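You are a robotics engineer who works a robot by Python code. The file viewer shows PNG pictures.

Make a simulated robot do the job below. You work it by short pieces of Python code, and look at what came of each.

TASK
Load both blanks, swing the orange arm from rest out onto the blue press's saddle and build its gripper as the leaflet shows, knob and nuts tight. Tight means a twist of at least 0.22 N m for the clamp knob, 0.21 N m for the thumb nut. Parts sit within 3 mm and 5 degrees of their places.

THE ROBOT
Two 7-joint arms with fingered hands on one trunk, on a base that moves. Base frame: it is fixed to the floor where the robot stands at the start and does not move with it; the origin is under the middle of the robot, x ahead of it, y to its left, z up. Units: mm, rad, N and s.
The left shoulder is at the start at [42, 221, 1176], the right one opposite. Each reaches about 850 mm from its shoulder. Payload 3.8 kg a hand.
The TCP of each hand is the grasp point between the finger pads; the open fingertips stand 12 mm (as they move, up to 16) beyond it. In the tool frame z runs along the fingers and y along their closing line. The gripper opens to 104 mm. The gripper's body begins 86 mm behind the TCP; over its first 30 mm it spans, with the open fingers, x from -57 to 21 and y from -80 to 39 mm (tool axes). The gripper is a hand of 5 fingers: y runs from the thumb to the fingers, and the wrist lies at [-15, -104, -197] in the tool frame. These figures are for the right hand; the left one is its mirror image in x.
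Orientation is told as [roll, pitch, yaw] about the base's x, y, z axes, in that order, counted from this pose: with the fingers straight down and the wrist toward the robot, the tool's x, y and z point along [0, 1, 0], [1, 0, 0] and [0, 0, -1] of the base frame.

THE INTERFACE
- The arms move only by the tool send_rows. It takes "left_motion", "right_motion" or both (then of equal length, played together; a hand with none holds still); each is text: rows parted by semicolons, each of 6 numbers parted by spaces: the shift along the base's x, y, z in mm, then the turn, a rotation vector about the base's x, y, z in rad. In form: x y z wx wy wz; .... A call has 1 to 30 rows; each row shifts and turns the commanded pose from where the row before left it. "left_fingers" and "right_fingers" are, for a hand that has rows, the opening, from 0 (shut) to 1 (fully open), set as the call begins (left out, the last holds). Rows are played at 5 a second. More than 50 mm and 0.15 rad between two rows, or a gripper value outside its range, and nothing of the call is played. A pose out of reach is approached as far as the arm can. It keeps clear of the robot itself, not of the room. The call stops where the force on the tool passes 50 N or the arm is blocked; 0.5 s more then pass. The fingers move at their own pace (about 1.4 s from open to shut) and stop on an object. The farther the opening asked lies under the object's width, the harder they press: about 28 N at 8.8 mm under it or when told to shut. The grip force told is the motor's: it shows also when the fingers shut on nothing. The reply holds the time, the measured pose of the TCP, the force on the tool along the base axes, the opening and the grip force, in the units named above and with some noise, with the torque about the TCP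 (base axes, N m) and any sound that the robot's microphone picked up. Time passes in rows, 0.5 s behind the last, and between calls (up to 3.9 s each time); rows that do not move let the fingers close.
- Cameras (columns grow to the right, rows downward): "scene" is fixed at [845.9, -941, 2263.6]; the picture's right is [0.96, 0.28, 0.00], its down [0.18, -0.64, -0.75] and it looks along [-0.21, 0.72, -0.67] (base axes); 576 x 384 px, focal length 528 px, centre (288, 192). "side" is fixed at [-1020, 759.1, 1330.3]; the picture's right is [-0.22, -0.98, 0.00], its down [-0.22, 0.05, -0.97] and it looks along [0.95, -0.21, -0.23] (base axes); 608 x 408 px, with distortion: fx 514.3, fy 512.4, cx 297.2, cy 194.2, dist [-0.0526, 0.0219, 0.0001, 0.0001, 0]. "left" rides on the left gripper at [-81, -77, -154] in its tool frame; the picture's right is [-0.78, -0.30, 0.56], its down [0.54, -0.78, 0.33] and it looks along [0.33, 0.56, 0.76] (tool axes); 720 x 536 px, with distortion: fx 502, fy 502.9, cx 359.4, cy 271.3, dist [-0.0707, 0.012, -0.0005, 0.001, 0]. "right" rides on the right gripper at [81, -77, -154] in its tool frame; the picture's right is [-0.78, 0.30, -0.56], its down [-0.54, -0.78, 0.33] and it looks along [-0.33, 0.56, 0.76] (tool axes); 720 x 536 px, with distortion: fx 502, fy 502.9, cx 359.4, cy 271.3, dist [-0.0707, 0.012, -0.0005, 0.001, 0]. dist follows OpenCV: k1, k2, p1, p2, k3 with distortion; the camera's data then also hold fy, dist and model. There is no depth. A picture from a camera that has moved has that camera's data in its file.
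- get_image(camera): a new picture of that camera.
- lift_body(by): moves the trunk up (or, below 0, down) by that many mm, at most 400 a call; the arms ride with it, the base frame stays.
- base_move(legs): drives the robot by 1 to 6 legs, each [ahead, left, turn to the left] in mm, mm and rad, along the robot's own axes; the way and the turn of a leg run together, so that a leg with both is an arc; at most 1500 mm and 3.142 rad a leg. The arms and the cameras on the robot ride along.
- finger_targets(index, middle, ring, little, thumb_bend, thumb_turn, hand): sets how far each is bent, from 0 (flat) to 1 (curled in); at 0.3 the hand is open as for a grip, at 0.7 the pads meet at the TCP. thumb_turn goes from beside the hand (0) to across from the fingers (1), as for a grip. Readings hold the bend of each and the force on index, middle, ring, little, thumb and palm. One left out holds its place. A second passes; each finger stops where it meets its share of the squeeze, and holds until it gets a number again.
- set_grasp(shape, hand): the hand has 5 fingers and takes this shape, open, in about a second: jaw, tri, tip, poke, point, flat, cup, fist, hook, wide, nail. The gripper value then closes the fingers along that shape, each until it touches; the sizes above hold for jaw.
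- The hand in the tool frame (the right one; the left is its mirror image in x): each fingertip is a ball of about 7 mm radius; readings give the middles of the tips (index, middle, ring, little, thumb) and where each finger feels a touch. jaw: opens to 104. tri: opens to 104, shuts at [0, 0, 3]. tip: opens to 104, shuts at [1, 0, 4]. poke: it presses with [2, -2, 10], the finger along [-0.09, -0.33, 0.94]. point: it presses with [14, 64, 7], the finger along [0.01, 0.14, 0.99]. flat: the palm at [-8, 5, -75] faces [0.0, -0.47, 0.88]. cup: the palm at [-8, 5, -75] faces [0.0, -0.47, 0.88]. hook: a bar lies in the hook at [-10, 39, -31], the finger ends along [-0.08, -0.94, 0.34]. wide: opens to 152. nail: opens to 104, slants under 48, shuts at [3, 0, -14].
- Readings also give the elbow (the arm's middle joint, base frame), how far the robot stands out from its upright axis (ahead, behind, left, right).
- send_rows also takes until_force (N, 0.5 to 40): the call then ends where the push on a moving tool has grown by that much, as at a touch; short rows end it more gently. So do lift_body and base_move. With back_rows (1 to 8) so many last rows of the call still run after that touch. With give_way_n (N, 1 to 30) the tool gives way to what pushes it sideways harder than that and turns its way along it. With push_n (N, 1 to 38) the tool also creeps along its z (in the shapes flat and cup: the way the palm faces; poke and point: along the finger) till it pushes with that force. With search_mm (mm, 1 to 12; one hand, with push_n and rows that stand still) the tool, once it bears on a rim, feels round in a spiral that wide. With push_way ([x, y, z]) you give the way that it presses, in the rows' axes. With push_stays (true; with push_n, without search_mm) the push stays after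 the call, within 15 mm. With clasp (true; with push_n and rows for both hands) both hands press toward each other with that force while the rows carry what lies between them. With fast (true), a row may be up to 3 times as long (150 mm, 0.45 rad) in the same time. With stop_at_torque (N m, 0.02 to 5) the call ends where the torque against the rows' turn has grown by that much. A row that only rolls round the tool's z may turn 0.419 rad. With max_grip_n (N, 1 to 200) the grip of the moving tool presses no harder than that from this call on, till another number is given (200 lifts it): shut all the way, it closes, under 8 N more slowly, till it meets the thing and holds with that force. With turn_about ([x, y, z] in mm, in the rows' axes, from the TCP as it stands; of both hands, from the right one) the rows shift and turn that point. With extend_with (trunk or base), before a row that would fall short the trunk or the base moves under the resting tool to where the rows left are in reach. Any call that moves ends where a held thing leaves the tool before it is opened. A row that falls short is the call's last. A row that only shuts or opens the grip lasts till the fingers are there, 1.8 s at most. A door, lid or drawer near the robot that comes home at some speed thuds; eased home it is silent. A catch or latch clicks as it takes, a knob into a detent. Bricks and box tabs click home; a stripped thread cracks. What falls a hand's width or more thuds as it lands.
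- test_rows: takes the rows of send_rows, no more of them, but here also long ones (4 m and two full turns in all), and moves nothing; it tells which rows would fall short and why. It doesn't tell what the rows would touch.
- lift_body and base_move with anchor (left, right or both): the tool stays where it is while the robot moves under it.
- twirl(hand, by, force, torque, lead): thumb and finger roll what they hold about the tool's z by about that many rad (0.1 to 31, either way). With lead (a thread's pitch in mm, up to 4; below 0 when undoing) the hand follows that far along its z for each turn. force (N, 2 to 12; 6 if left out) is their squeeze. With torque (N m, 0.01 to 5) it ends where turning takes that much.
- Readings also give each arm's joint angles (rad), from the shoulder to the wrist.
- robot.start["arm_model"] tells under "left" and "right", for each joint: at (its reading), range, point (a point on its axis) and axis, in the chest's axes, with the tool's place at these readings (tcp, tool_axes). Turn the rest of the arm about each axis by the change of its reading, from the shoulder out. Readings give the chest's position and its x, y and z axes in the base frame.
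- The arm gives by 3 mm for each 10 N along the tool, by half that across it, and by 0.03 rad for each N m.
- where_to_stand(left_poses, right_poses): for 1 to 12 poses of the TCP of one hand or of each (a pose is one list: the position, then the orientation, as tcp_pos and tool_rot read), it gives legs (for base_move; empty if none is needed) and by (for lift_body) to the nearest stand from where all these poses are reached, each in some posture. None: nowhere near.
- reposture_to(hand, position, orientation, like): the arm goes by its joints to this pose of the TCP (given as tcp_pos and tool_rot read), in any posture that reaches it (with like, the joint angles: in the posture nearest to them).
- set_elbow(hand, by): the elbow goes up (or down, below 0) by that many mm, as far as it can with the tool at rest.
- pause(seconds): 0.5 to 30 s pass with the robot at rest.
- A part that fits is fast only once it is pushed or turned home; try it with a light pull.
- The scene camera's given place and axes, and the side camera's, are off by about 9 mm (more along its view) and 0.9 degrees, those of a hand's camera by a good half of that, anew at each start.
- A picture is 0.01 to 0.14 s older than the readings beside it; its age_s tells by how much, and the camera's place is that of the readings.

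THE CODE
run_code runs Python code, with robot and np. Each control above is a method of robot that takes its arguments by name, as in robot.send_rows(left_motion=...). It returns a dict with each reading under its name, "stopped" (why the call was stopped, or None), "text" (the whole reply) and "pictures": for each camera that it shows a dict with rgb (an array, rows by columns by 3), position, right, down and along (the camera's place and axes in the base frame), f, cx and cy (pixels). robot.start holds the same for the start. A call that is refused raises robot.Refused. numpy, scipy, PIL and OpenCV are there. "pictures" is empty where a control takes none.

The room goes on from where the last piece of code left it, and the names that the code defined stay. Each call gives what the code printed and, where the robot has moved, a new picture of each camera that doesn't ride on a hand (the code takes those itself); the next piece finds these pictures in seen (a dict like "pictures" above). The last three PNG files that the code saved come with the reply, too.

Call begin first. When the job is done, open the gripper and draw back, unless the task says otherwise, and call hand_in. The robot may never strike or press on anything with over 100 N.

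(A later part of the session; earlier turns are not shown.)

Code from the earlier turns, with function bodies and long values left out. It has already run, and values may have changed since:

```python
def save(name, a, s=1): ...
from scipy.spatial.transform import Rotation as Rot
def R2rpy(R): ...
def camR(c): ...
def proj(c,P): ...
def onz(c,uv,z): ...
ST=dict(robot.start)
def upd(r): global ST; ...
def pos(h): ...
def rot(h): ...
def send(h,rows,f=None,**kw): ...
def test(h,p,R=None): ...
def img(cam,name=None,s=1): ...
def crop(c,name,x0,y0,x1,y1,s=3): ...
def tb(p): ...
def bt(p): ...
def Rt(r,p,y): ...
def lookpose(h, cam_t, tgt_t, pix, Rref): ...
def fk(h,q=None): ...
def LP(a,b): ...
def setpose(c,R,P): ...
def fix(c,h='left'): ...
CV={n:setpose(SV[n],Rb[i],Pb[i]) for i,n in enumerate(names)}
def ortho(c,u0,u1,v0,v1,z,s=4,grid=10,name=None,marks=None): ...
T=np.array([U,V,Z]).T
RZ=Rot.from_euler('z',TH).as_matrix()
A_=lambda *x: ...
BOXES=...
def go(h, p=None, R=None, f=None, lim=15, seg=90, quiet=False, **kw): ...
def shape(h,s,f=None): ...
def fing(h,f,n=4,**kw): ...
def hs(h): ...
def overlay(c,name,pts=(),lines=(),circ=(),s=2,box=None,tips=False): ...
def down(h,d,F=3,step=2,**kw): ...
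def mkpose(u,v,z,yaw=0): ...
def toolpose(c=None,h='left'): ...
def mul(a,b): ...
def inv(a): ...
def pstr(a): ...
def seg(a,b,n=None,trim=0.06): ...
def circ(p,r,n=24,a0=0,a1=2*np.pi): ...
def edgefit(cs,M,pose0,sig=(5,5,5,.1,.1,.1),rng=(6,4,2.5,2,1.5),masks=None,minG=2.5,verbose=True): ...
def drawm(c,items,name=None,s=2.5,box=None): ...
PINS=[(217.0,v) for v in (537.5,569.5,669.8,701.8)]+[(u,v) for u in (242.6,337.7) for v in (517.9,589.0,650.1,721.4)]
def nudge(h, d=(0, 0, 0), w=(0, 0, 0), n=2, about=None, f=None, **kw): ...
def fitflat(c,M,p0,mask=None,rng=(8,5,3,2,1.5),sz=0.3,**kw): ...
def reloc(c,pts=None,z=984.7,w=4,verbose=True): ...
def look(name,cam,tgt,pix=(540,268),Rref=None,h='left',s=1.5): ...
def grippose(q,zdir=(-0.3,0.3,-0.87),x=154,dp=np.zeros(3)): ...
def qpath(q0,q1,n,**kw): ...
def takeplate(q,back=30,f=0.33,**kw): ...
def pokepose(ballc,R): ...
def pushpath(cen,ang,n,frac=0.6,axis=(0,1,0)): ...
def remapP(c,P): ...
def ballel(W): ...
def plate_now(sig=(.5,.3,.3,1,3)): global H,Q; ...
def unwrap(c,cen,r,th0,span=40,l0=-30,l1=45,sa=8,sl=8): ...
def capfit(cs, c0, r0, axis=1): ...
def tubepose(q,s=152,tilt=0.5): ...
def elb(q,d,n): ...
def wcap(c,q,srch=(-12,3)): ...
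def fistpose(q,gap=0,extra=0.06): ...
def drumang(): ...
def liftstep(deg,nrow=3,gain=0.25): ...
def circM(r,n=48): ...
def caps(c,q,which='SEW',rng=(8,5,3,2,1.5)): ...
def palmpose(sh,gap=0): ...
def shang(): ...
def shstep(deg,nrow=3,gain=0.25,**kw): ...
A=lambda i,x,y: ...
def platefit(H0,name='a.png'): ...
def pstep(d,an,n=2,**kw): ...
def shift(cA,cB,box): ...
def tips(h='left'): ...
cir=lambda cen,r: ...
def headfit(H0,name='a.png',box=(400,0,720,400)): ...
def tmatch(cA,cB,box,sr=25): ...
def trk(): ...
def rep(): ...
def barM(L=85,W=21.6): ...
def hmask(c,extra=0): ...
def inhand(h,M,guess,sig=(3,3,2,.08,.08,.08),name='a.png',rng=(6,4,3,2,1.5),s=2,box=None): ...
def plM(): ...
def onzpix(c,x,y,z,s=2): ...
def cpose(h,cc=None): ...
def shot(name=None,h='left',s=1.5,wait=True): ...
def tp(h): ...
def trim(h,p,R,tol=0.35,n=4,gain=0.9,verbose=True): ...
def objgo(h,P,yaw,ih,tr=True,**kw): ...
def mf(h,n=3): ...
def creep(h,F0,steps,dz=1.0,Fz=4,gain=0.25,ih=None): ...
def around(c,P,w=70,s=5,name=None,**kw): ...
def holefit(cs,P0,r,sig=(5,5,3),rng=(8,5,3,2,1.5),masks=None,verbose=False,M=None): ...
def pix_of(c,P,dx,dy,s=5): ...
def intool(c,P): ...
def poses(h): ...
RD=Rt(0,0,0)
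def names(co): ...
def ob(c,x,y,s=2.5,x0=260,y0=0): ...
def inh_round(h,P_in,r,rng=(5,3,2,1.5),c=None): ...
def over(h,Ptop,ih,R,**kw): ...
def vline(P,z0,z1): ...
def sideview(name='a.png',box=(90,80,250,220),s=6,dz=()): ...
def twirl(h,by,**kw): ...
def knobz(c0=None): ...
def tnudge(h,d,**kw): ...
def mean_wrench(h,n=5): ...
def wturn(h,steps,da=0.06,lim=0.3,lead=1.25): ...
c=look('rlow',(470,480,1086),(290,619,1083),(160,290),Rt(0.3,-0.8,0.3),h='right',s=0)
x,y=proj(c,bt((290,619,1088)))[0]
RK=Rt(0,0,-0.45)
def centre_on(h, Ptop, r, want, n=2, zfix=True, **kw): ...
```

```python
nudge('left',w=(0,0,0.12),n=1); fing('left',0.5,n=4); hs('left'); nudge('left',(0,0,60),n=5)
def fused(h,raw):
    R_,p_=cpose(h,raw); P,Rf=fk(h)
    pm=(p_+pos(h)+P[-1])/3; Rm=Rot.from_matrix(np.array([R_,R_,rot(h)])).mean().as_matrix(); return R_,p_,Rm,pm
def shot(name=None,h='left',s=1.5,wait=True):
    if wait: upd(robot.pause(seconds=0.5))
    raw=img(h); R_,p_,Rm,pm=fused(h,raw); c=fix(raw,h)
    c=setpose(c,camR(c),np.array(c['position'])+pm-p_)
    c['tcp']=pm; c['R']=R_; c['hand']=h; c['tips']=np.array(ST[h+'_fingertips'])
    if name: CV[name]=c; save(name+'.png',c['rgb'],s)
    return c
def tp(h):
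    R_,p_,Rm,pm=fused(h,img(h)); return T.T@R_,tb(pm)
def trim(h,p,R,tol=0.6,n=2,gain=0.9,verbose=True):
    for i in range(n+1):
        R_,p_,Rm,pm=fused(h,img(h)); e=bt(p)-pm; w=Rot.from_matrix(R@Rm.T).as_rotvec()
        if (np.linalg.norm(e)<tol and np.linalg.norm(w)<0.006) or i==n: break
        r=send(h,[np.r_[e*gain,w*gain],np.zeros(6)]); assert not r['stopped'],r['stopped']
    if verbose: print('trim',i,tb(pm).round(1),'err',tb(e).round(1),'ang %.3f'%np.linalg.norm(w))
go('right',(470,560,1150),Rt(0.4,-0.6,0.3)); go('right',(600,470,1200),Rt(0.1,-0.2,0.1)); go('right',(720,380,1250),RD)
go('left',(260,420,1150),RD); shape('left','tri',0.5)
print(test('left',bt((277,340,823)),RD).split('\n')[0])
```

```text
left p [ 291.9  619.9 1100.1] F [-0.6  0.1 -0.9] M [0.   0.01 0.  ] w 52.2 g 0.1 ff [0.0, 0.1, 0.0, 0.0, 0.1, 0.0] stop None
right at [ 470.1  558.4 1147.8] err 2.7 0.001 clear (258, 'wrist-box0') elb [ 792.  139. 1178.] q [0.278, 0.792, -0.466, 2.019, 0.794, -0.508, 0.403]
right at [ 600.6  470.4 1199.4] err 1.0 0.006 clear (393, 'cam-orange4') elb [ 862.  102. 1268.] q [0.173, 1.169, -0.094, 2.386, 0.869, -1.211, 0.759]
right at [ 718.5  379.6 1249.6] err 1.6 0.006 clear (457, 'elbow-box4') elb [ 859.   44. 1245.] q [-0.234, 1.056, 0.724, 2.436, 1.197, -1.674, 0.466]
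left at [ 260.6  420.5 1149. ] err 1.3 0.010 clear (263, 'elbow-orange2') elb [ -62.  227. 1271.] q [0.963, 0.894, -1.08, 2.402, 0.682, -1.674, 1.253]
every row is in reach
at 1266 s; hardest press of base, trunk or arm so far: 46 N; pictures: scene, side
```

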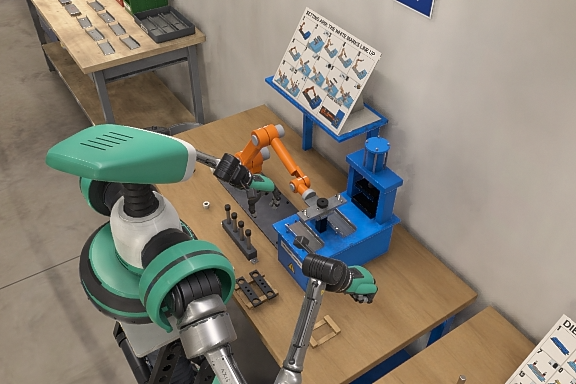

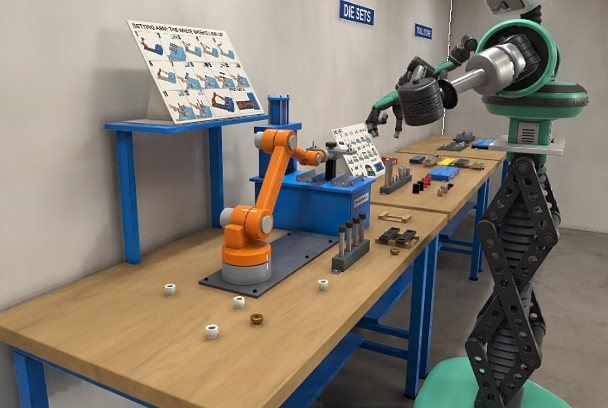

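```python
BOXES.append(((-50,400,800),(195,450,935)))
go('left',(250,340,1000),RD,quiet=True)
go('left',(235,345,900),RD); r1=shot()
go('left',(260,370,895),Rt(0,0,-0.6)); r2=shot()
go('left',(270,310,890),Rt(0,-0.15,0.1)); r3=shot()
def railM(L=65,W=15,rb=11,xb=48): return np.vstack([seg((-L,-W,0),(L,-W,0)),seg((-L,W,0),(L,W,0)),seg((L,-W,0),(L,W,0)),seg((-L,-W,0),(-L,W,0)),circ((0,0,0),5.25),circ((16,0,0),4.1,16),circ((-16,0,0),4.1,16),circ((xb,0,0),rb,32),circ((-xb,0,0),rb,32)])
for c,nm in ((r1,'a'),(r2,'b'),(r3,'c')): ortho(c,190,370,305,430,824,6,10,nm+'.png')
```

```text
left at [234.7 345.3 901.2] err 1.3 0.010 clear (127, 'wrist-box5') elb [ -76.  150. 1210.] q [0.534, 0.984, -1.503, 2.189, -0.068, -1.197, 1.553]
left at [260.4 371.  894.6] err 1.1 0.009 clear (90, 'wrist-box5') elb [ -77.  180. 1243.] q [0.75, 1.005, -1.621, 2.056, 0.197, -0.71, 1.0]
left at [270.5 310.8 889.4] err 1.1 0.008 clear (170, 'wrist-box5') elb [ -43.  128. 1165.] q [0.34, 0.815, -1.522, 2.145, -0.421, -1.41, 1.705]
at 1277 s; hardest press of base, trunk or arm so far: 46 N; pictures: scene, side, a.png, b.png, c.png
```

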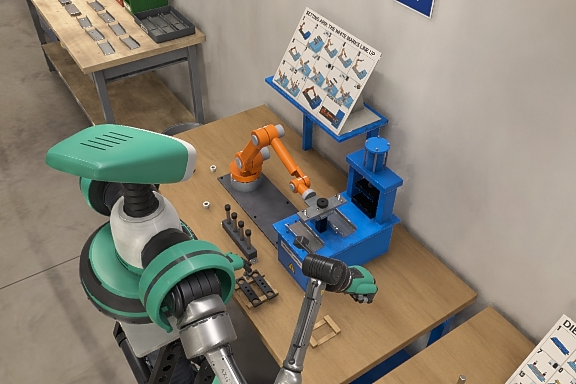

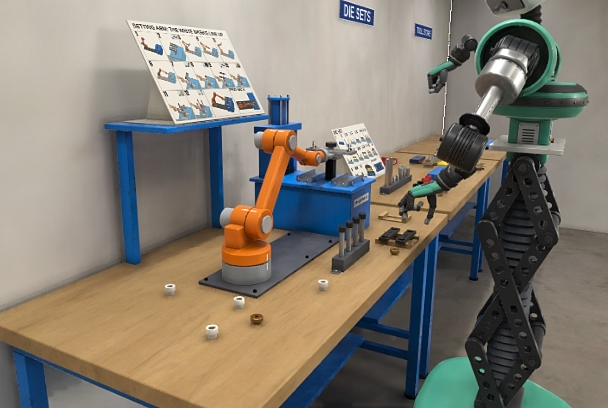

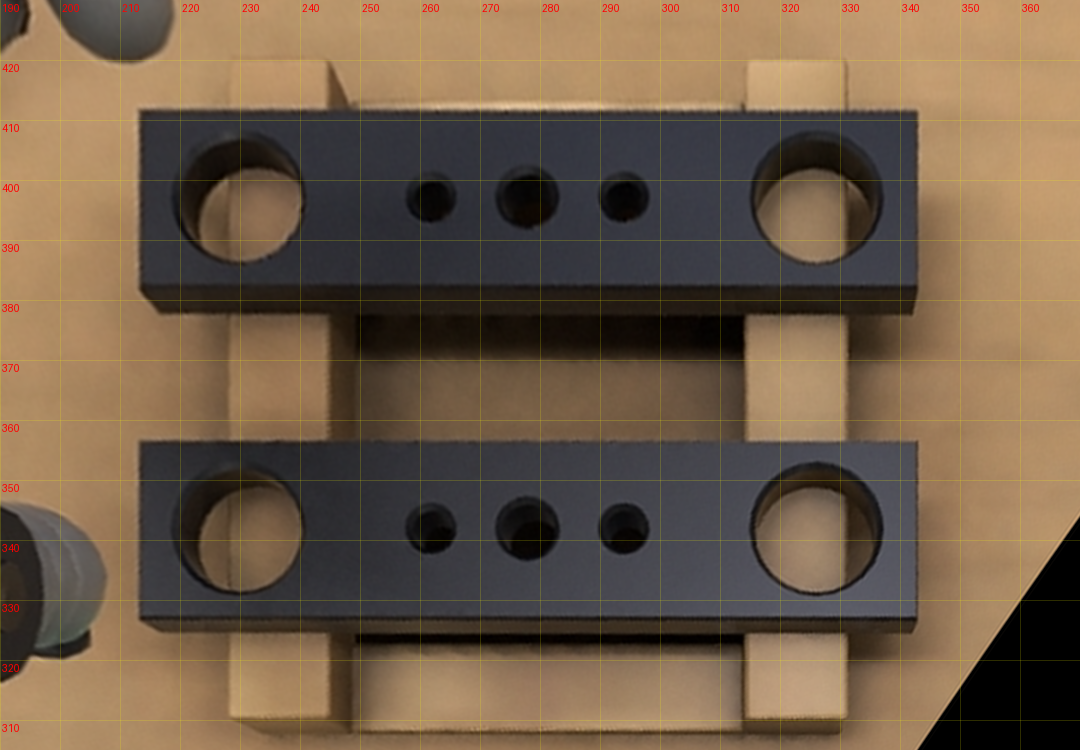

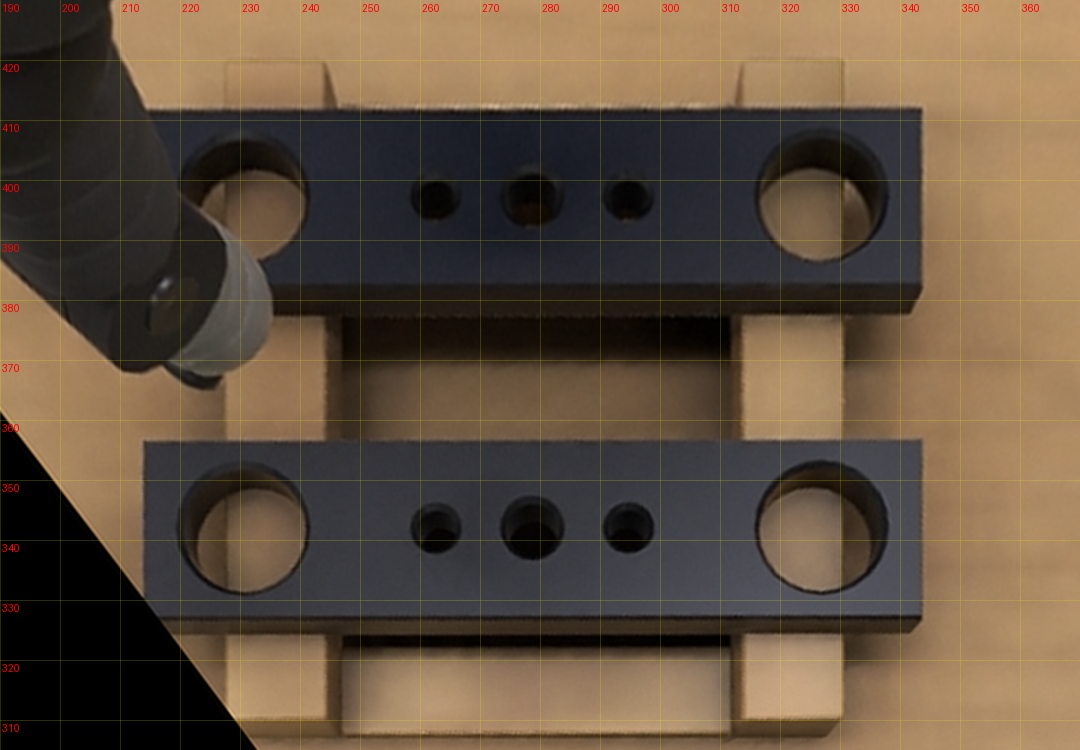

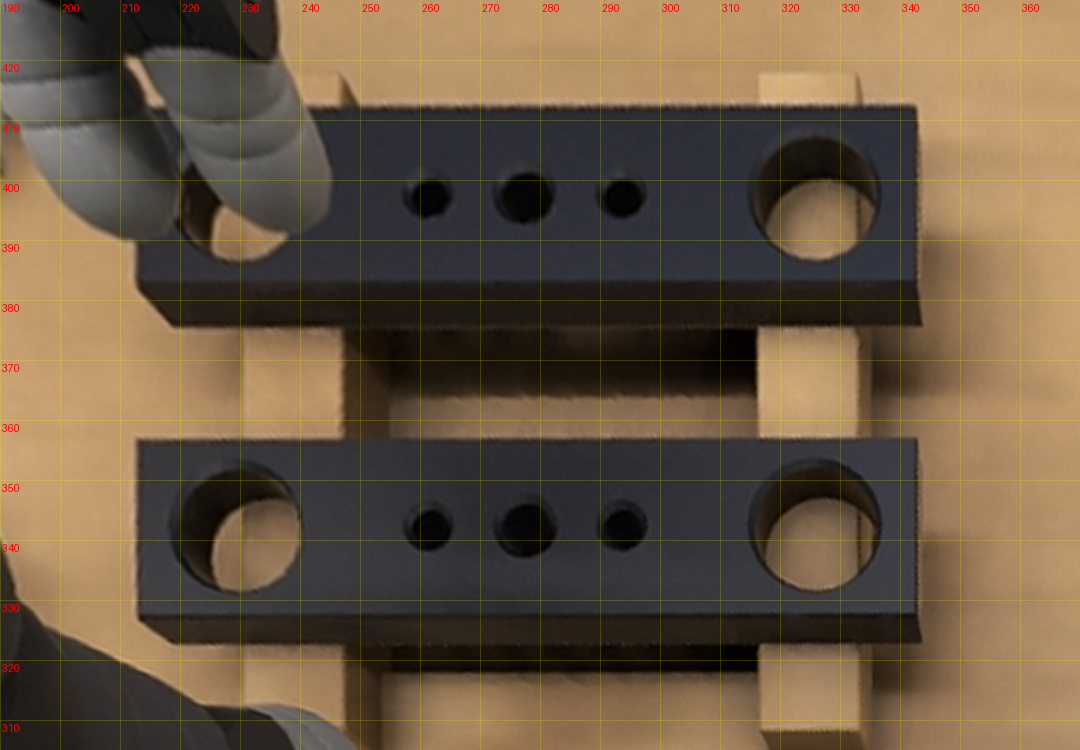

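```python
RM=railM(64.85,14.7,11,48.1)
RP=[edgefit([r1,r2,r3],RM,mkpose(278.1,v,824),sig=(3,3,2,.003,.003,.02),rng=(3,2,1.5),masks=[hmask(c) for c in (r1,r2,r3)]) for v in (342,397.2)]
fing('left',0.395,n=3)
def pickrail(P0):
    go('left',P0[1]+A_(0,0,45),RD,quiet=True); go('left',P0[1]+A_(0,0,18),RD,step=10,quiet=True)
    c=shot(); po=fitflat(c,RM,mkpose(*P0[1]),hmask(c),rng=(5,3,2,1.5),sz=0.05); e=po[1]-tb(c['tcp']); print('off',e.round(1))
    nudge('left',(e[0],e[1],0),n=1)
    r=down('left',-e[2]+0.3,F=2,step=2); 
    c=shot(); po=fitflat(c,RM,po,hmask(c),rng=(5,3,2,1.5),sz=0.05); ih=mul(inv(toolpose(c)),po); print(pstr(ih),tips()[[0,1,4]].round(1).tolist())
    drawm(c,[(RM,po)],'a.png',s=2.5,box=(200,150,620,536)); return po,ih
po,IH=pickrail(RP[0])
```

```text
fit pos [278.19 341.55 825.46] rpy(deg) [-1.08 -0.37 -0.12] n 800 / 828 med 0.26
fit pos [278.13 396.32 825.65] rpy(deg) [-0.91 -0.44 -0.22] n 703 / 828 med 0.24
fit pos [278.2  341.94 825.44] rpy(deg) [-0.06  0.01  0.35] n 175 / 276 med 0.46
off [  0.8  -1.2 -18.7]
left p [278.5 343.7 829.5] F [0.4 0.3 0.3] M [-0.    0.04  0.02] w 41.5 g 0.1 ff [0.1, 0.4, 0.0, 0.0, 0.1, 0.0] stop stopped in row 10 (left hand): the force on the tool changed by as much as was asked; the commanded pose now lies on the row's line, as far along as the tool got
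fit pos [277.99 342.12 825.42] rpy(deg) [-0.12  0.03  0.41] n 165 / 276 med 0.42
pos [ 0.57 -1.69  4.27] rpy(deg) [179.82  -0.13 179.81] [[286.0, 371.6, 826.1], [268.9, 370.0, 825.5], [278.5, 315.1, 826.6]]
at 1283 s; hardest press of base, trunk or arm so far: 46 N; pictures: scene, side, a.png
```

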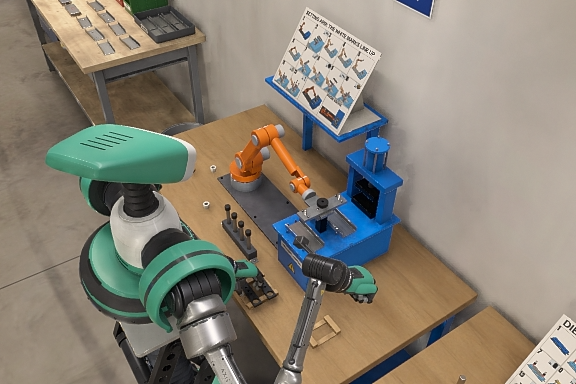

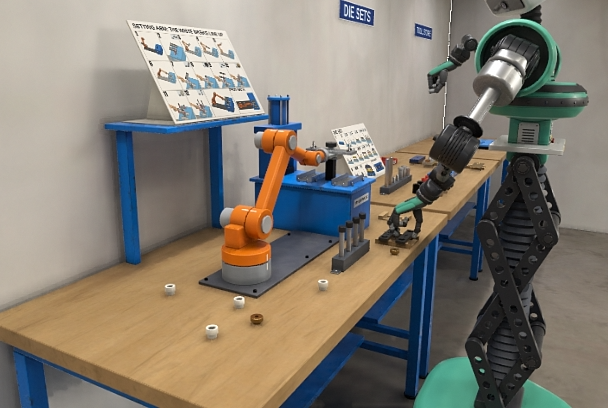

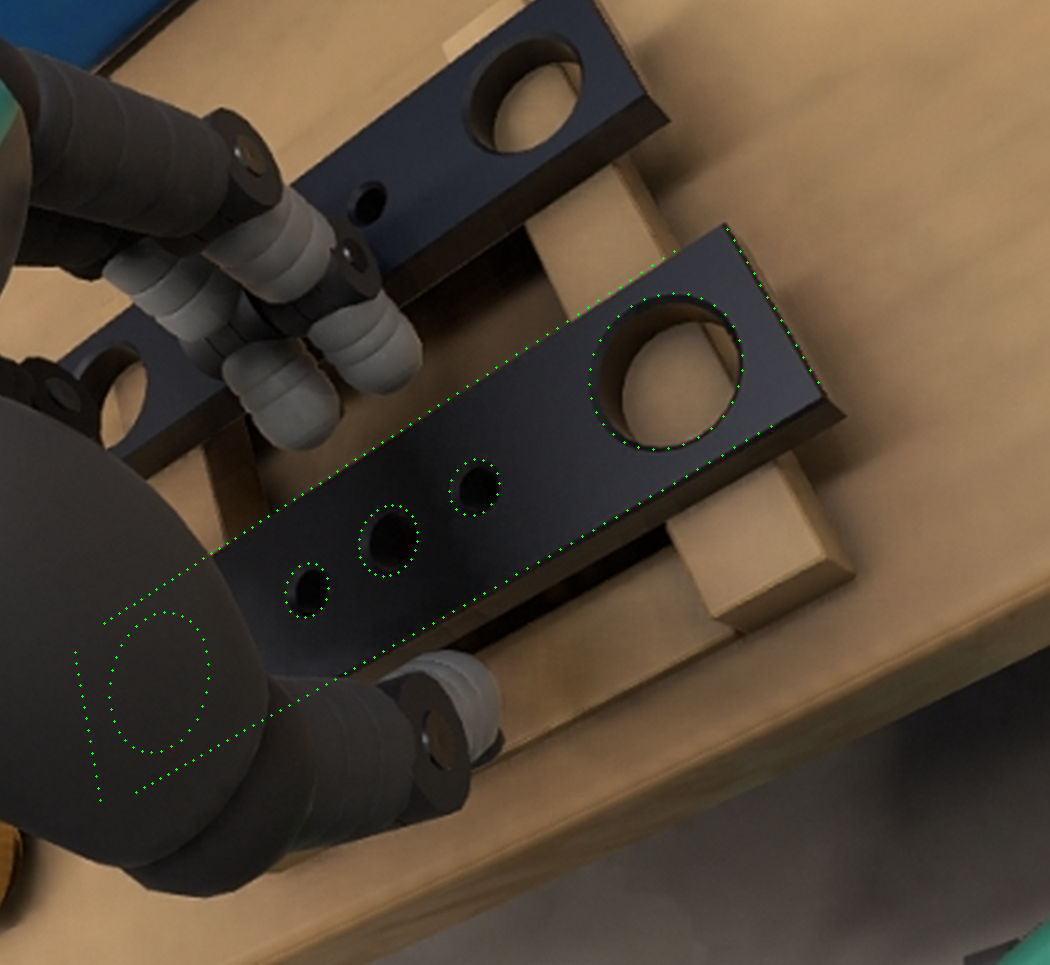

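```python
print(ST['left_touch'] if 'left_touch' in ST['text'] else 'no touch', [l for l in ST['text'].split('\n') if 'touch' in l])
nudge('left',(0,-3.8,0),n=2); hs('left')
r=down('left',5.5,F=2,step=1.1)
c=shot(); po=fitflat(c,RM,po,hmask(c),rng=(5,3,2,1.5),sz=0.05); IH=mul(inv(toolpose(c)),po); print(pstr(IH),tips()[[0,1,4]].round(1).tolist()); hs('left')
drawm(c,[(RM,po),(RM,RP[1])],'a.png',s=2.5,box=(200,150,620,536))
```

```text
[None, [8.6, 38.6, 3.5], None, None, None] ['left_touch: [-, [8.6, 38.6, 3.5], -, -, -]']
left p [277.  339.2 829.3] F [-0.2 -0.2 -0.2] M [0.04 0.   0.  ] w 41.6 g 0.0 ff [0.0, 0.0, 0.0, 0.1, 0.0, 0.0] stop None
left p [277.4 339.8 826.6] F [ 0.6 -0.4  0.3] M [0.03 0.03 0.  ] w 41.5 g 0.1 ff [0.1, 1.2, 0.0, 0.0, 0.0, 0.1] stop stopped in row 4 (left hand): the force on the tool changed by as much as was asked; the commanded pose now lies on the row's line, as far along as the tool got
fit pos [277.44 341.41 825.4 ] rpy(deg) [-0.18  0.04  0.34] n 164 / 276 med 0.43
pos [0.33 2.64 1.47] rpy(deg) [179.79   0.   179.88] [[285.4, 366.1, 823.7], [268.6, 367.3, 822.8], [277.6, 309.6, 824.0]]
left p [277.7 338.3 827.1] F [ 0.7 -0.3  0.9] M [ 0.02  0.03 -0.01] w 41.5 g 0.1 ff [0.1, 0.7, 0.1, 0.0, 0.0, 0.0] stop None
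at 1286 s; hardest press of base, trunk or arm so far: 46 N; pictures: scene, side, a.png
```

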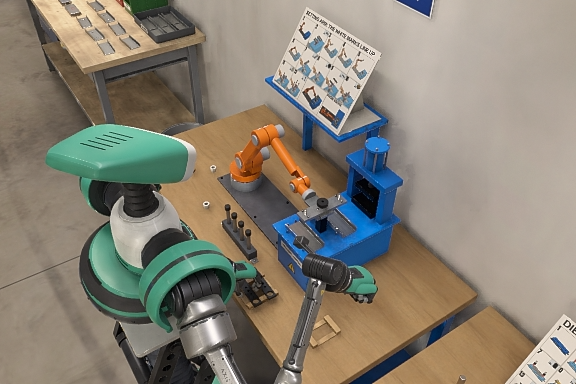

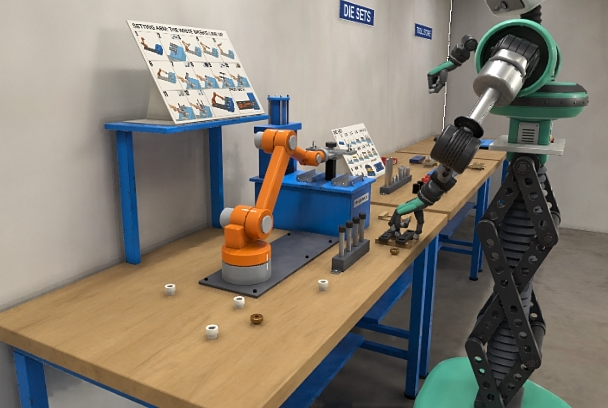

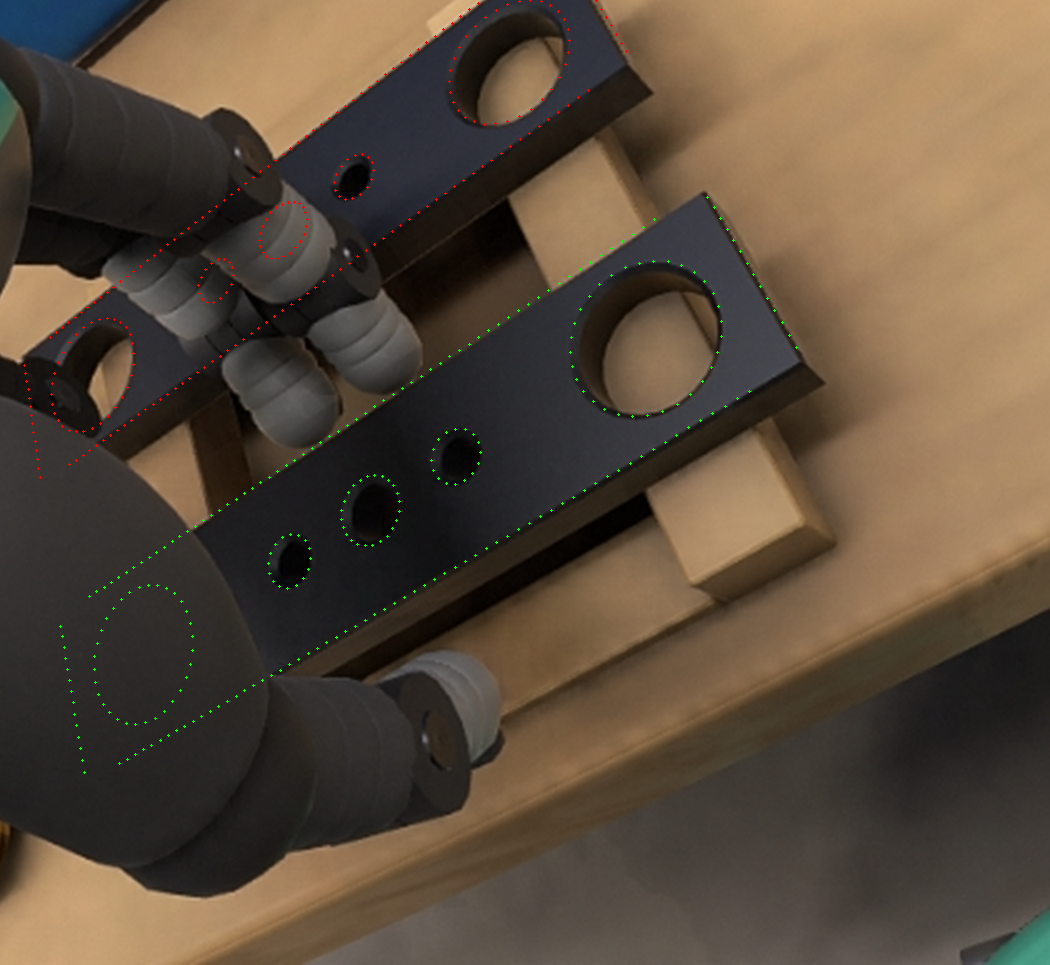

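```python
fing('left',0.355,n=3); hs('left')
r=down('left',2.2,F=2.5,step=0.75)
fing('left',0.0,n=5,max_grip_n=6); hs('left'); print(ST['left_touch'])
fing('left',0.0,n=3,max_grip_n=18); hs('left'); print(ST['left_touch'])
nudge('left',(0,0,14),n=4); hs('left'); print(ST['left_touch'])
IH=(IH[0],A_(0.3,-1,-1.5))
c,po,IH=inhand('left',RM,IH,s=2.5,box=(200,150,620,536))
```

```text
left p [277.5 338.2 826.8] F [-0.7 -1.2 -0.5] M [-0.01 -0.01  0.  ] w 36.8 g 0.0 ff [0.1, 0.1, 0.1, 0.0, 0.0, 0.1] stop None
left p [278.  338.5 825.7] F [-0.5 -0.5  0.5] M [0.04 0.02 0.05] w 36.0 g 0.2 ff [0.1, 0.8, 0.1, 0.0, 0.0, 0.1] stop stopped in row 3 (left hand): the force on the tool changed by as much as was asked; the commanded pose now lies on the row's line, as far along as the tool got
left p [278.1 338.8 825.4] F [-1.2  0.7 -0.3] M [ 0.03 -0.03 -0.04] w 26.0 g 6.1 ff [3.3, 2.5, 0.1, 0.0, 5.6, 0.1] stop None
[[-8.4, 15.0, 4.2], [9.9, 15.5, 3.9], None, None, [0.0, -15.3, 2.6]]
left p [278.  338.7 825.2] F [ 0.3 -0.2  0.8] M [ 0.05 -0.01  0.  ] w 23.9 g 18.5 ff [9.7, 8.0, 0.1, 0.1, 17.6, 0.0] stop None
[[-9.2, 15.3, 4.1], [9.3, 15.4, 3.4], None, None, [0.5, -14.8, 2.8]]
left p [278.5 339.5 840. ] F [-0.4  0.3  0.1] M [ 0.02 -0.01 -0.03] w 23.6 g 18.0 ff [9.3, 8.4, 0.0, 0.1, 17.7, 0.1] stop None
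[[-9.3, 15.0, 4.4], [9.3, 15.1, 2.3], None, None, [0.1, -15.1, 2.3]]
fit pos [277.18 338.05 841.42] rpy(deg) [-2.49 -0.78 -0.71] n 136 / 276 med 0.23
in hand pos [ 0.14 -0.64 -0.33] rpy(deg) [ 177.49    0.69 -179.12]
at 1293 s; hardest press of base, trunk or arm so far: 46 N; pictures: scene, side, a.png
```

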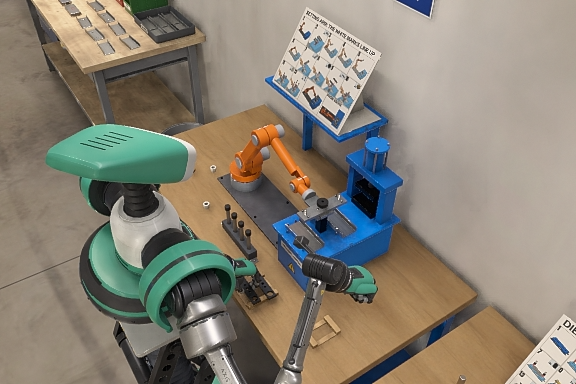

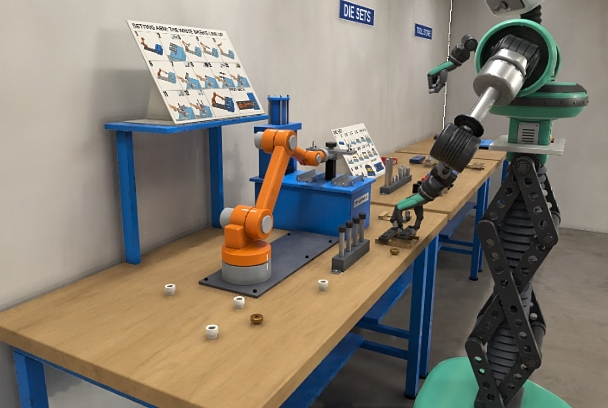

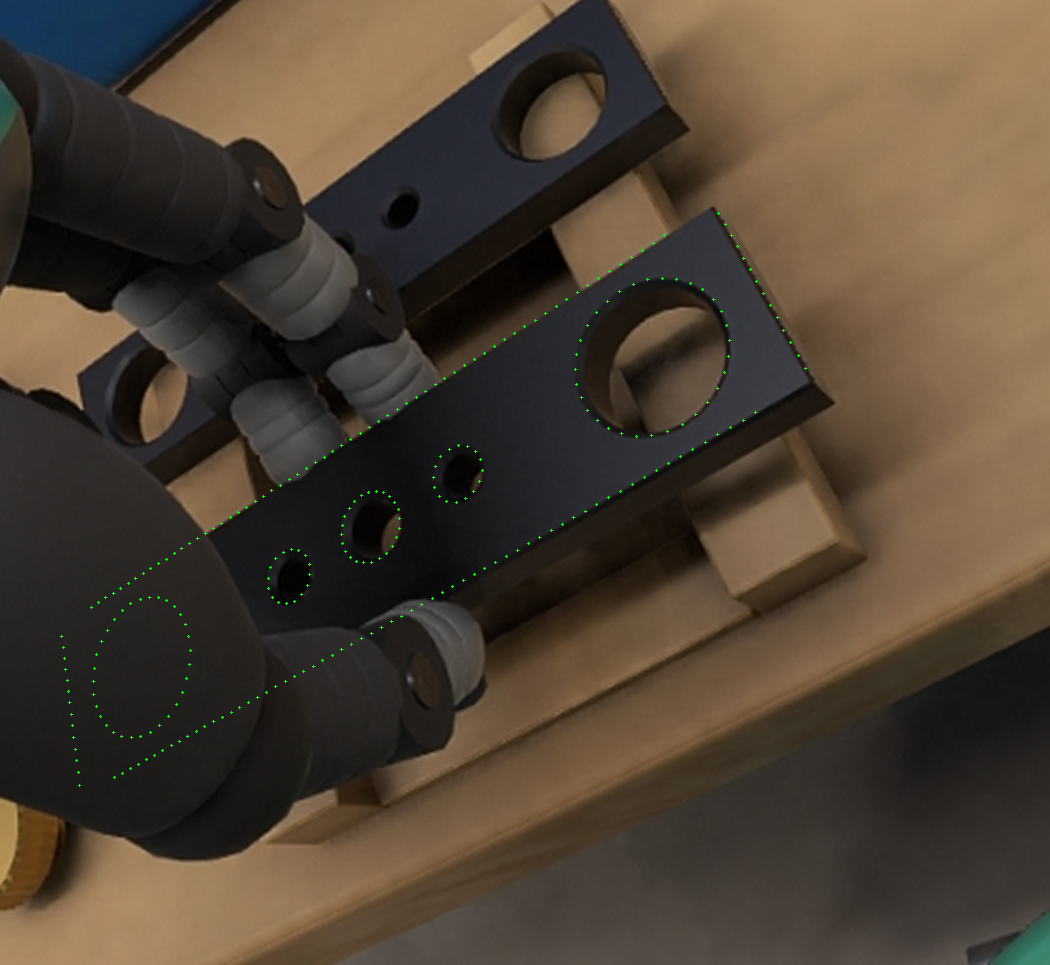

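```python
go('left',(278,345,1000),RD,step=25,quiet=True); go('left',(278,420,1140),RD,step=25,quiet=True)
go('left',(255,635,1135),RD,step=25); s1=shot()
def barfit(cs,P0=None,name=None,sz=0.05):
    M=np.vstack([seg((-85.3,-21.7,0),(85.3,-21.7,0)),seg((-85.3,21.7,0),(85.3,21.7,0)),seg((85.3,-21.7,0),(85.3,21.7,0)),seg((-85.3,-21.7,0),(-85.3,21.7,0))])
    return M
EP=lambda v:[(292.9,v,1101.5),(292.9-16,v,1086.3),(292.9+16,v,1086.3)]
overlay(s1,'a.png',pts=[(*p,984.7) for p in PINS]+EP(686.2)+EP(553.8)+[(292.6,619.9,1103.2)],s=2.5,box=(260,0,720,536))
c,po,IH=inhand('left',RM,IH,name=None)
```

```text
left at [ 252.8  633.3 1134.8] err 2.8 0.005 clear (148, 'wrist-orange4') elb [  21.  291. 1263.] q [1.068, 0.543, -1.0, 1.552, 0.653, -1.377, 0.808]
fit pos [ 252.86  632.34 1134.82] rpy(deg) [-2.22 -0.7  -1.28] n 136 / 276 med 0.22
in hand pos [ 0.38 -0.36  0.01] rpy(deg) [ 177.48    0.8  -178.57]
at 1302 s; hardest press of base, trunk or arm so far: 46 N; pictures: scene, side, a.png
```

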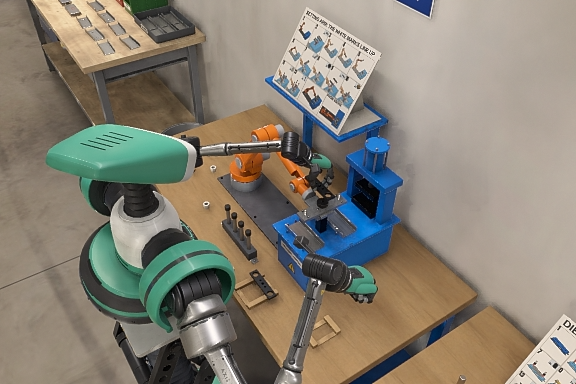

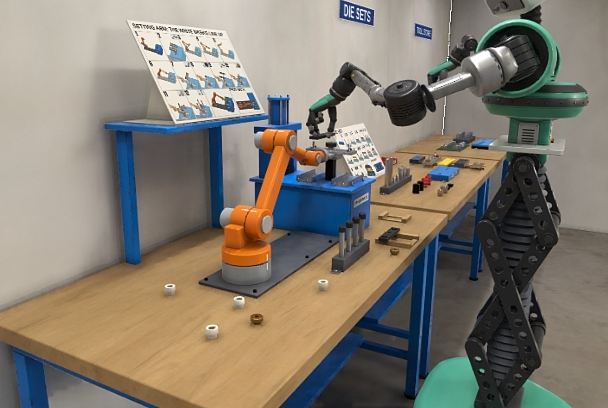

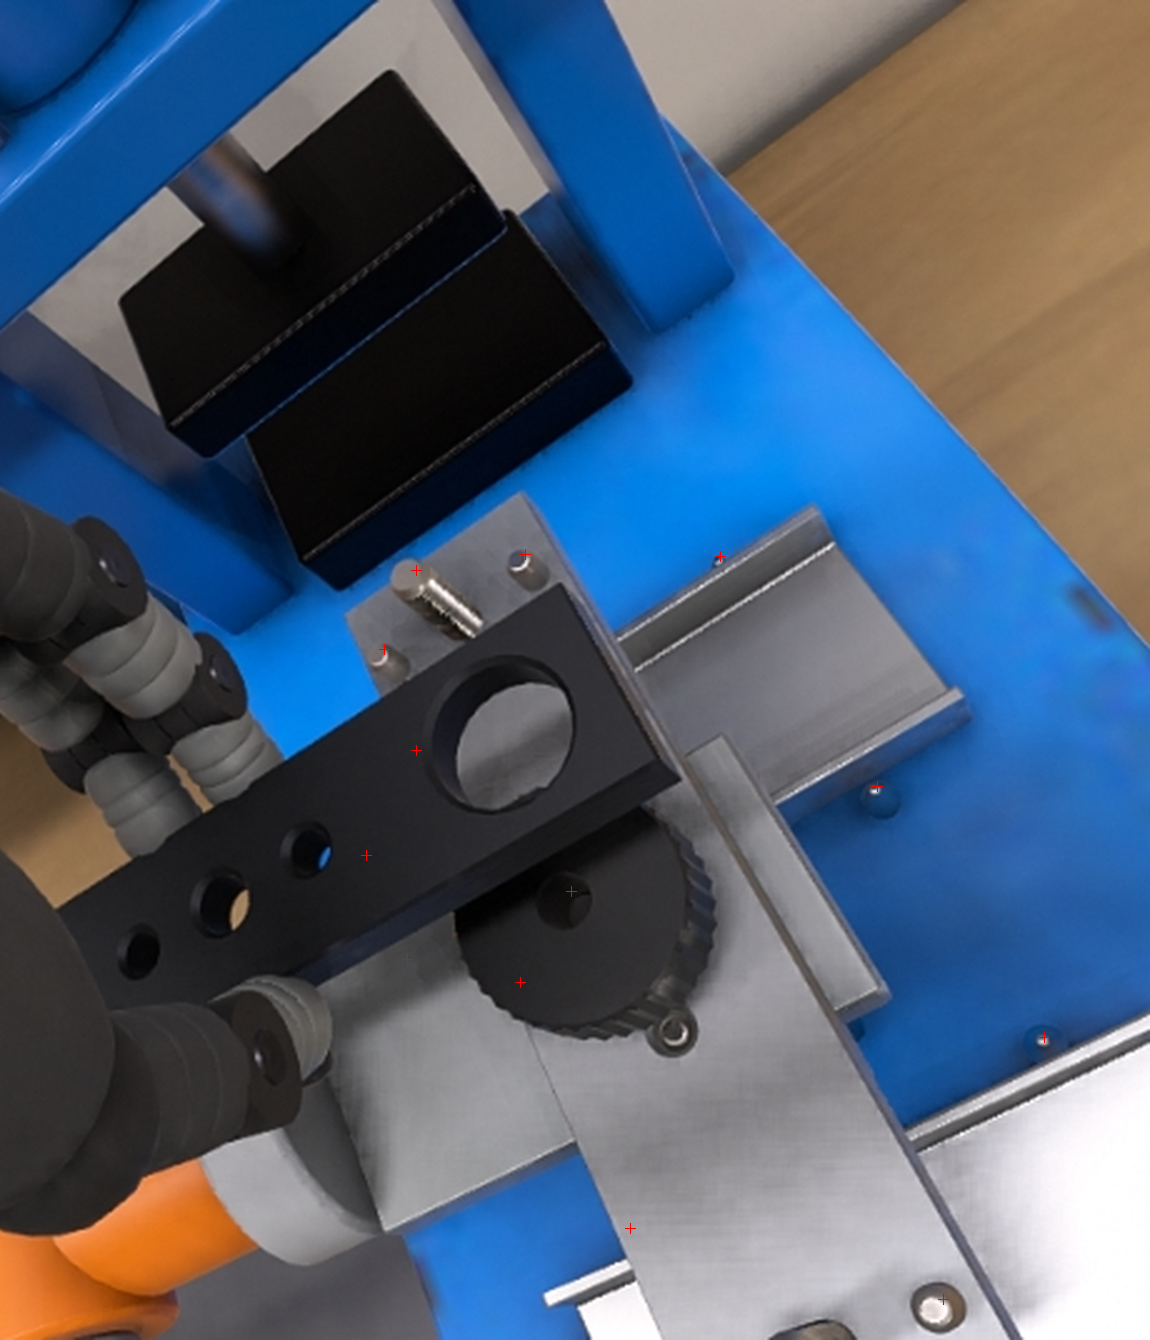

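```python
def pz(c,x,y,z,s=2.5,x0=260,y0=0): return tb(onz(c,ob(c,x,y,s,x0,y0)[1],z))
sF=pz(s1,407,576,1101.5); d1=pz(s1,380,658,1086.3); d2=pz(s1,521,561,1086.3); print(sF,d1,d2,(d1+d2)/2,np.degrees(np.arctan2(*(d2-d1)[[1,0]])))
def relocp(c):
    c2=reloc(dict(c)); return c2
c2=relocp(s1); print(pz(c2,407,576,1101.5),pz(c2,565,899,1103.2))
IHu=(Rot.from_euler('xyz',[178.7,0.4,-178.8],degrees=True).as_matrix(),A_(0.25,-0.5,-0.2))
TF=(sF+(d1+d2)/2)/2
objgo('left',(TF[0],TF[1],1130),0,IHu,tr=False,step=20)
objgo('left',(TF[0],TF[1],1116),0,IHu,step=7)
c,po,IH=inhand('left',RM,IHu,s=2.5,box=(200,150,620,536))
```

```text
[ 290.924  686.301 1101.5  ] [ 275.334  685.145 1086.3  ] [ 307.625  685.566 1086.3  ] [ 291.479  685.356 1086.3  ] 0.7471733013692654
reloc 3 [-0.733 -0.071 -1.852  0.    -0.    -0.   ] [-0.2  0.8 -0.1 -0.4  0.8 -0.1]
[ 291.212  687.757 1101.5  ] [ 291.5    620.107 1103.2  ]
obj pos [ 291.49  686.46 1128.22] rpy(deg) [-0.23  0.02 -0.05]
trim 2 [ 290.9  686.9 1115.4] err [ 0.6 -0.6  0.4] ang 0.004
obj pos [ 290.62  686.44 1115.58] rpy(deg) [-0.19  0.07 -0.12]
fit pos [ 291.31  686.48 1115.35] rpy(deg) [-0.69 -0.3   0.57] n 133 / 276 med 0.24
in hand pos [-0.1  -0.37  0.26] rpy(deg) [ 178.16    0.77 -179.52]
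at 1306 s; hardest press of base, trunk or arm so far: 46 N; pictures: scene, side, a.png
```

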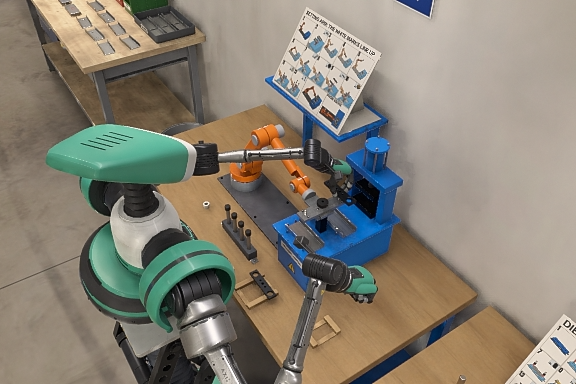

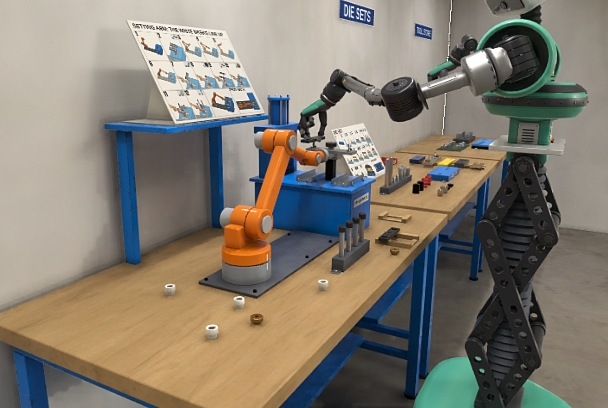

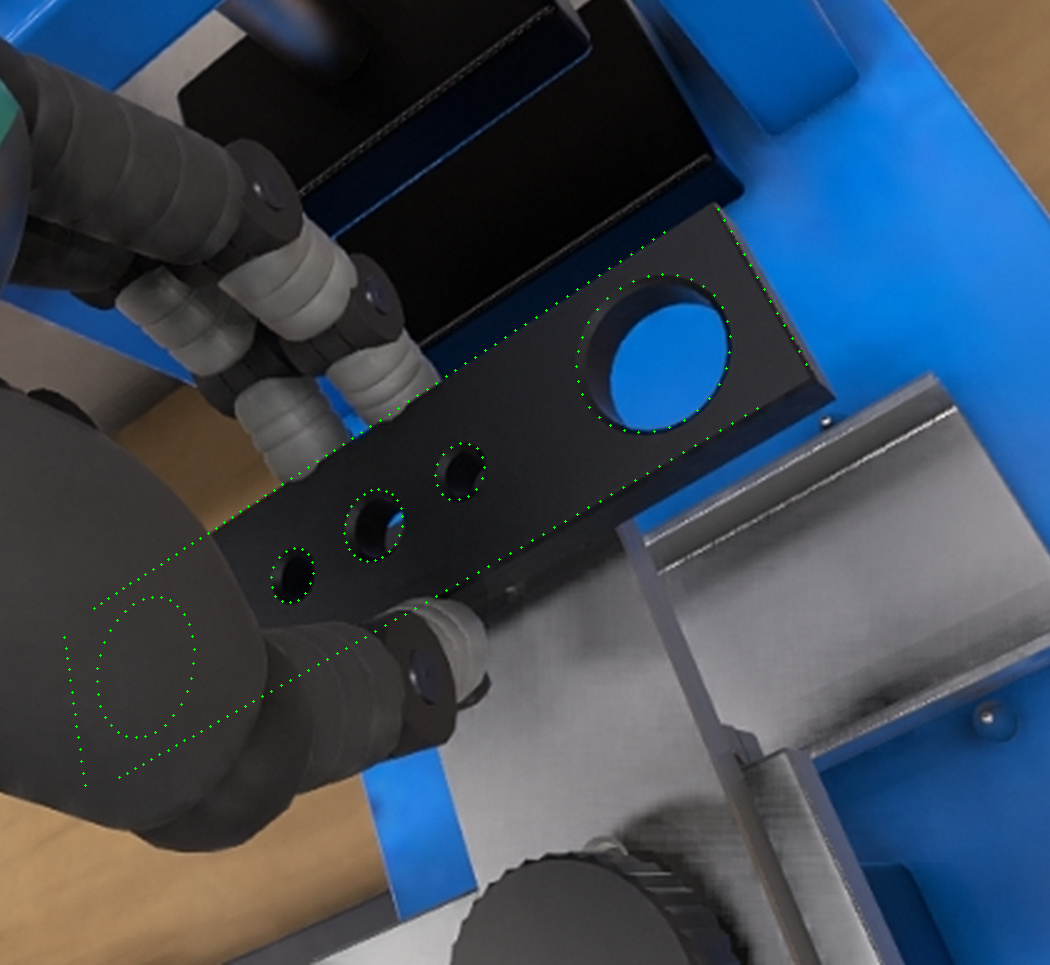

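```python
cor=pz(c,617,528,1079.2,2.5,200,150); print(cor,cor-A_(21.7,19.1,0),pz(s1,520,494,1079.2)-sF)
F0=mf('left',4); print(F0)
r=down('left',14,F=2.2,step=1.2); print(pstr(mul(tp('left'),IH)),mf('left')-F0)
c=shot(); crop(c,'a.png',260,260,460,460,5)
```

```text
[ 313.167  683.242 1079.2  ] [ 291.467  664.142 1079.2  ] [ 21.95   17.298 -22.3  ]
[-0.283 -0.101 -0.92 ]
left p [ 291.9  685.5 1111.6] F [ 0.6 -0.9 -1.1] M [-0.02 -0.02 -0.01] w 22.1 g 18.3 ff [9.2, 7.5, 0.0, 0.1, 17.9, 0.0] stop stopped in row 5 (left hand): the force on the tool changed by as much as was asked; the commanded pose now lies on the row's line, as far along as the tool got
pos [ 291.67  685.23 1111.79] rpy(deg) [-0.73 -0.46  0.69] [ 0.561 -1.116  0.06 ]
at 1310 s; hardest press of base, trunk or arm so far: 46 N; pictures: scene, side, a.png
```

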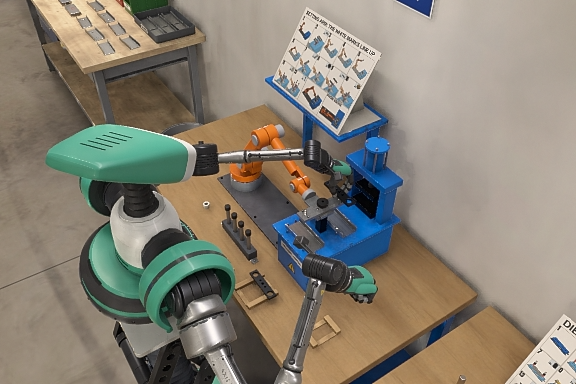

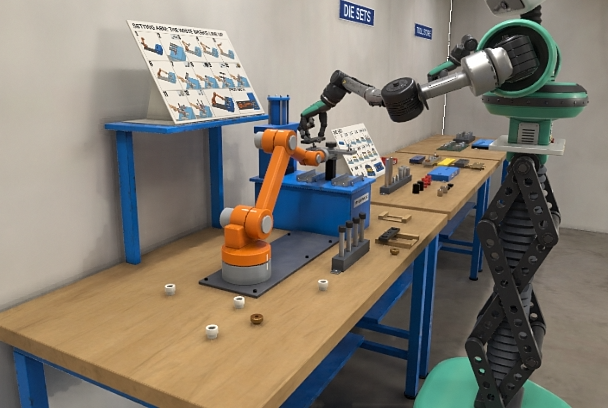

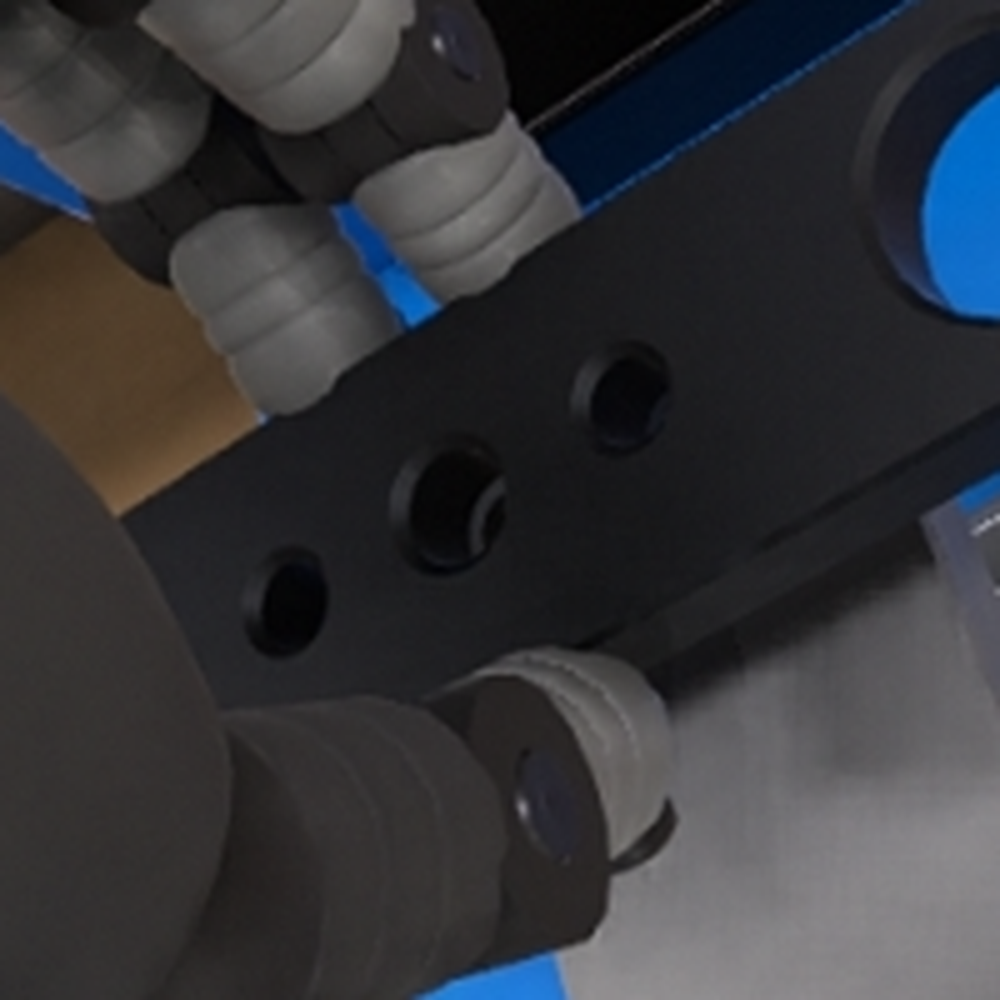

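```python
nudge('left',(0.25,-0.5,0),n=1)
creep('left',F0,12,dz=1.5,Fz=3.5,ih=IH)
c=shot(); crop(c,'a.png',260,260,460,460,5); print(ST['left_touch'])
```

```text
[ 291.4  686.1 1111.4] F [ 0.7 -0.5  0.1] M [ 0.01  0.01 -0.03] [9.5, 7.8, 0.0, 0.1, 17.5, 0.0] None
[ 290.9  685.8 1109.4] F [ 0.5 -0.4 -0.1] M [0.   0.   0.01] [9.5, 7.8, 0.0, 0.0, 17.5, 0.1] None
[ 291.1  684.9 1107.9] F [ 0.3 -0.6 -0. ] M [-0.01  0.01 -0.02] [9.9, 8.4, 0.0, 0.1, 18.7, 0.1] None
[ 291.4  685.2 1107.4] F [ 0.4 -0.6  0.7] M [ 0.    0.   -0.01] [9.9, 8.3, 0.1, 0.0, 18.8, 0.0] None
[ 291.5  685.5 1105.7] F [ 0.2 -0.1  0.1] M [ 0.01 -0.   -0.05] [10.6, 7.1, 0.0, 0.1, 17.7, 0.1] None
[ 292.   685.8 1103.5] F [ 0.1 -0.1  0.5] M [0.03 0.01 0.01] [10.3, 7.9, 0.0, 0.0, 18.2, 0.1] None
[ 292.2  685.3 1102.1] F [0.2 0.  0.3] M [ 0.02  0.02 -0.03] [10.1, 8.3, 0.0, 0.0, 18.3, 0.1] None
[ 292.2  685.1 1100.9] F [ 0.4 -0.1 -0.1] M [0.   0.   0.01] [10.0, 8.3, 0.0, 0.0, 18.3, 0.1] None
[ 291.2  685.5 1099.3] F [ 0.  -0.1  0.1] M [-0.03  0.02  0.  ] [10.2, 8.3, 0.0, 0.0, 18.3, 0.1] None
[ 292.   685.4 1098.2] F [0.3 0.4 0.1] M [-0.01  0.02  0.  ] [10.2, 8.3, 0.1, 0.0, 18.3, 0.0] None
[ 291.7  685.2 1096. ] F [ 0.6 -0.4  0.1] M [-0.04  0.02 -0.03] [9.2, 8.7, 0.0, 0.1, 18.0, 0.0] None
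[ 293.3  685.4 1095.2] F [-0.3 -1.2  0.3] M [0.02 0.01 0.  ] [9.0, 8.6, 0.0, 0.0, 18.4, 0.1] None
[[-8.2, 15.0, 3.8], [9.0, 14.3, 3.9], None, None, [0.1, -14.2, 3.0]]
at 1322 s; hardest press of base, trunk or arm so far: 46 N; pictures: scene, side, a.png
```

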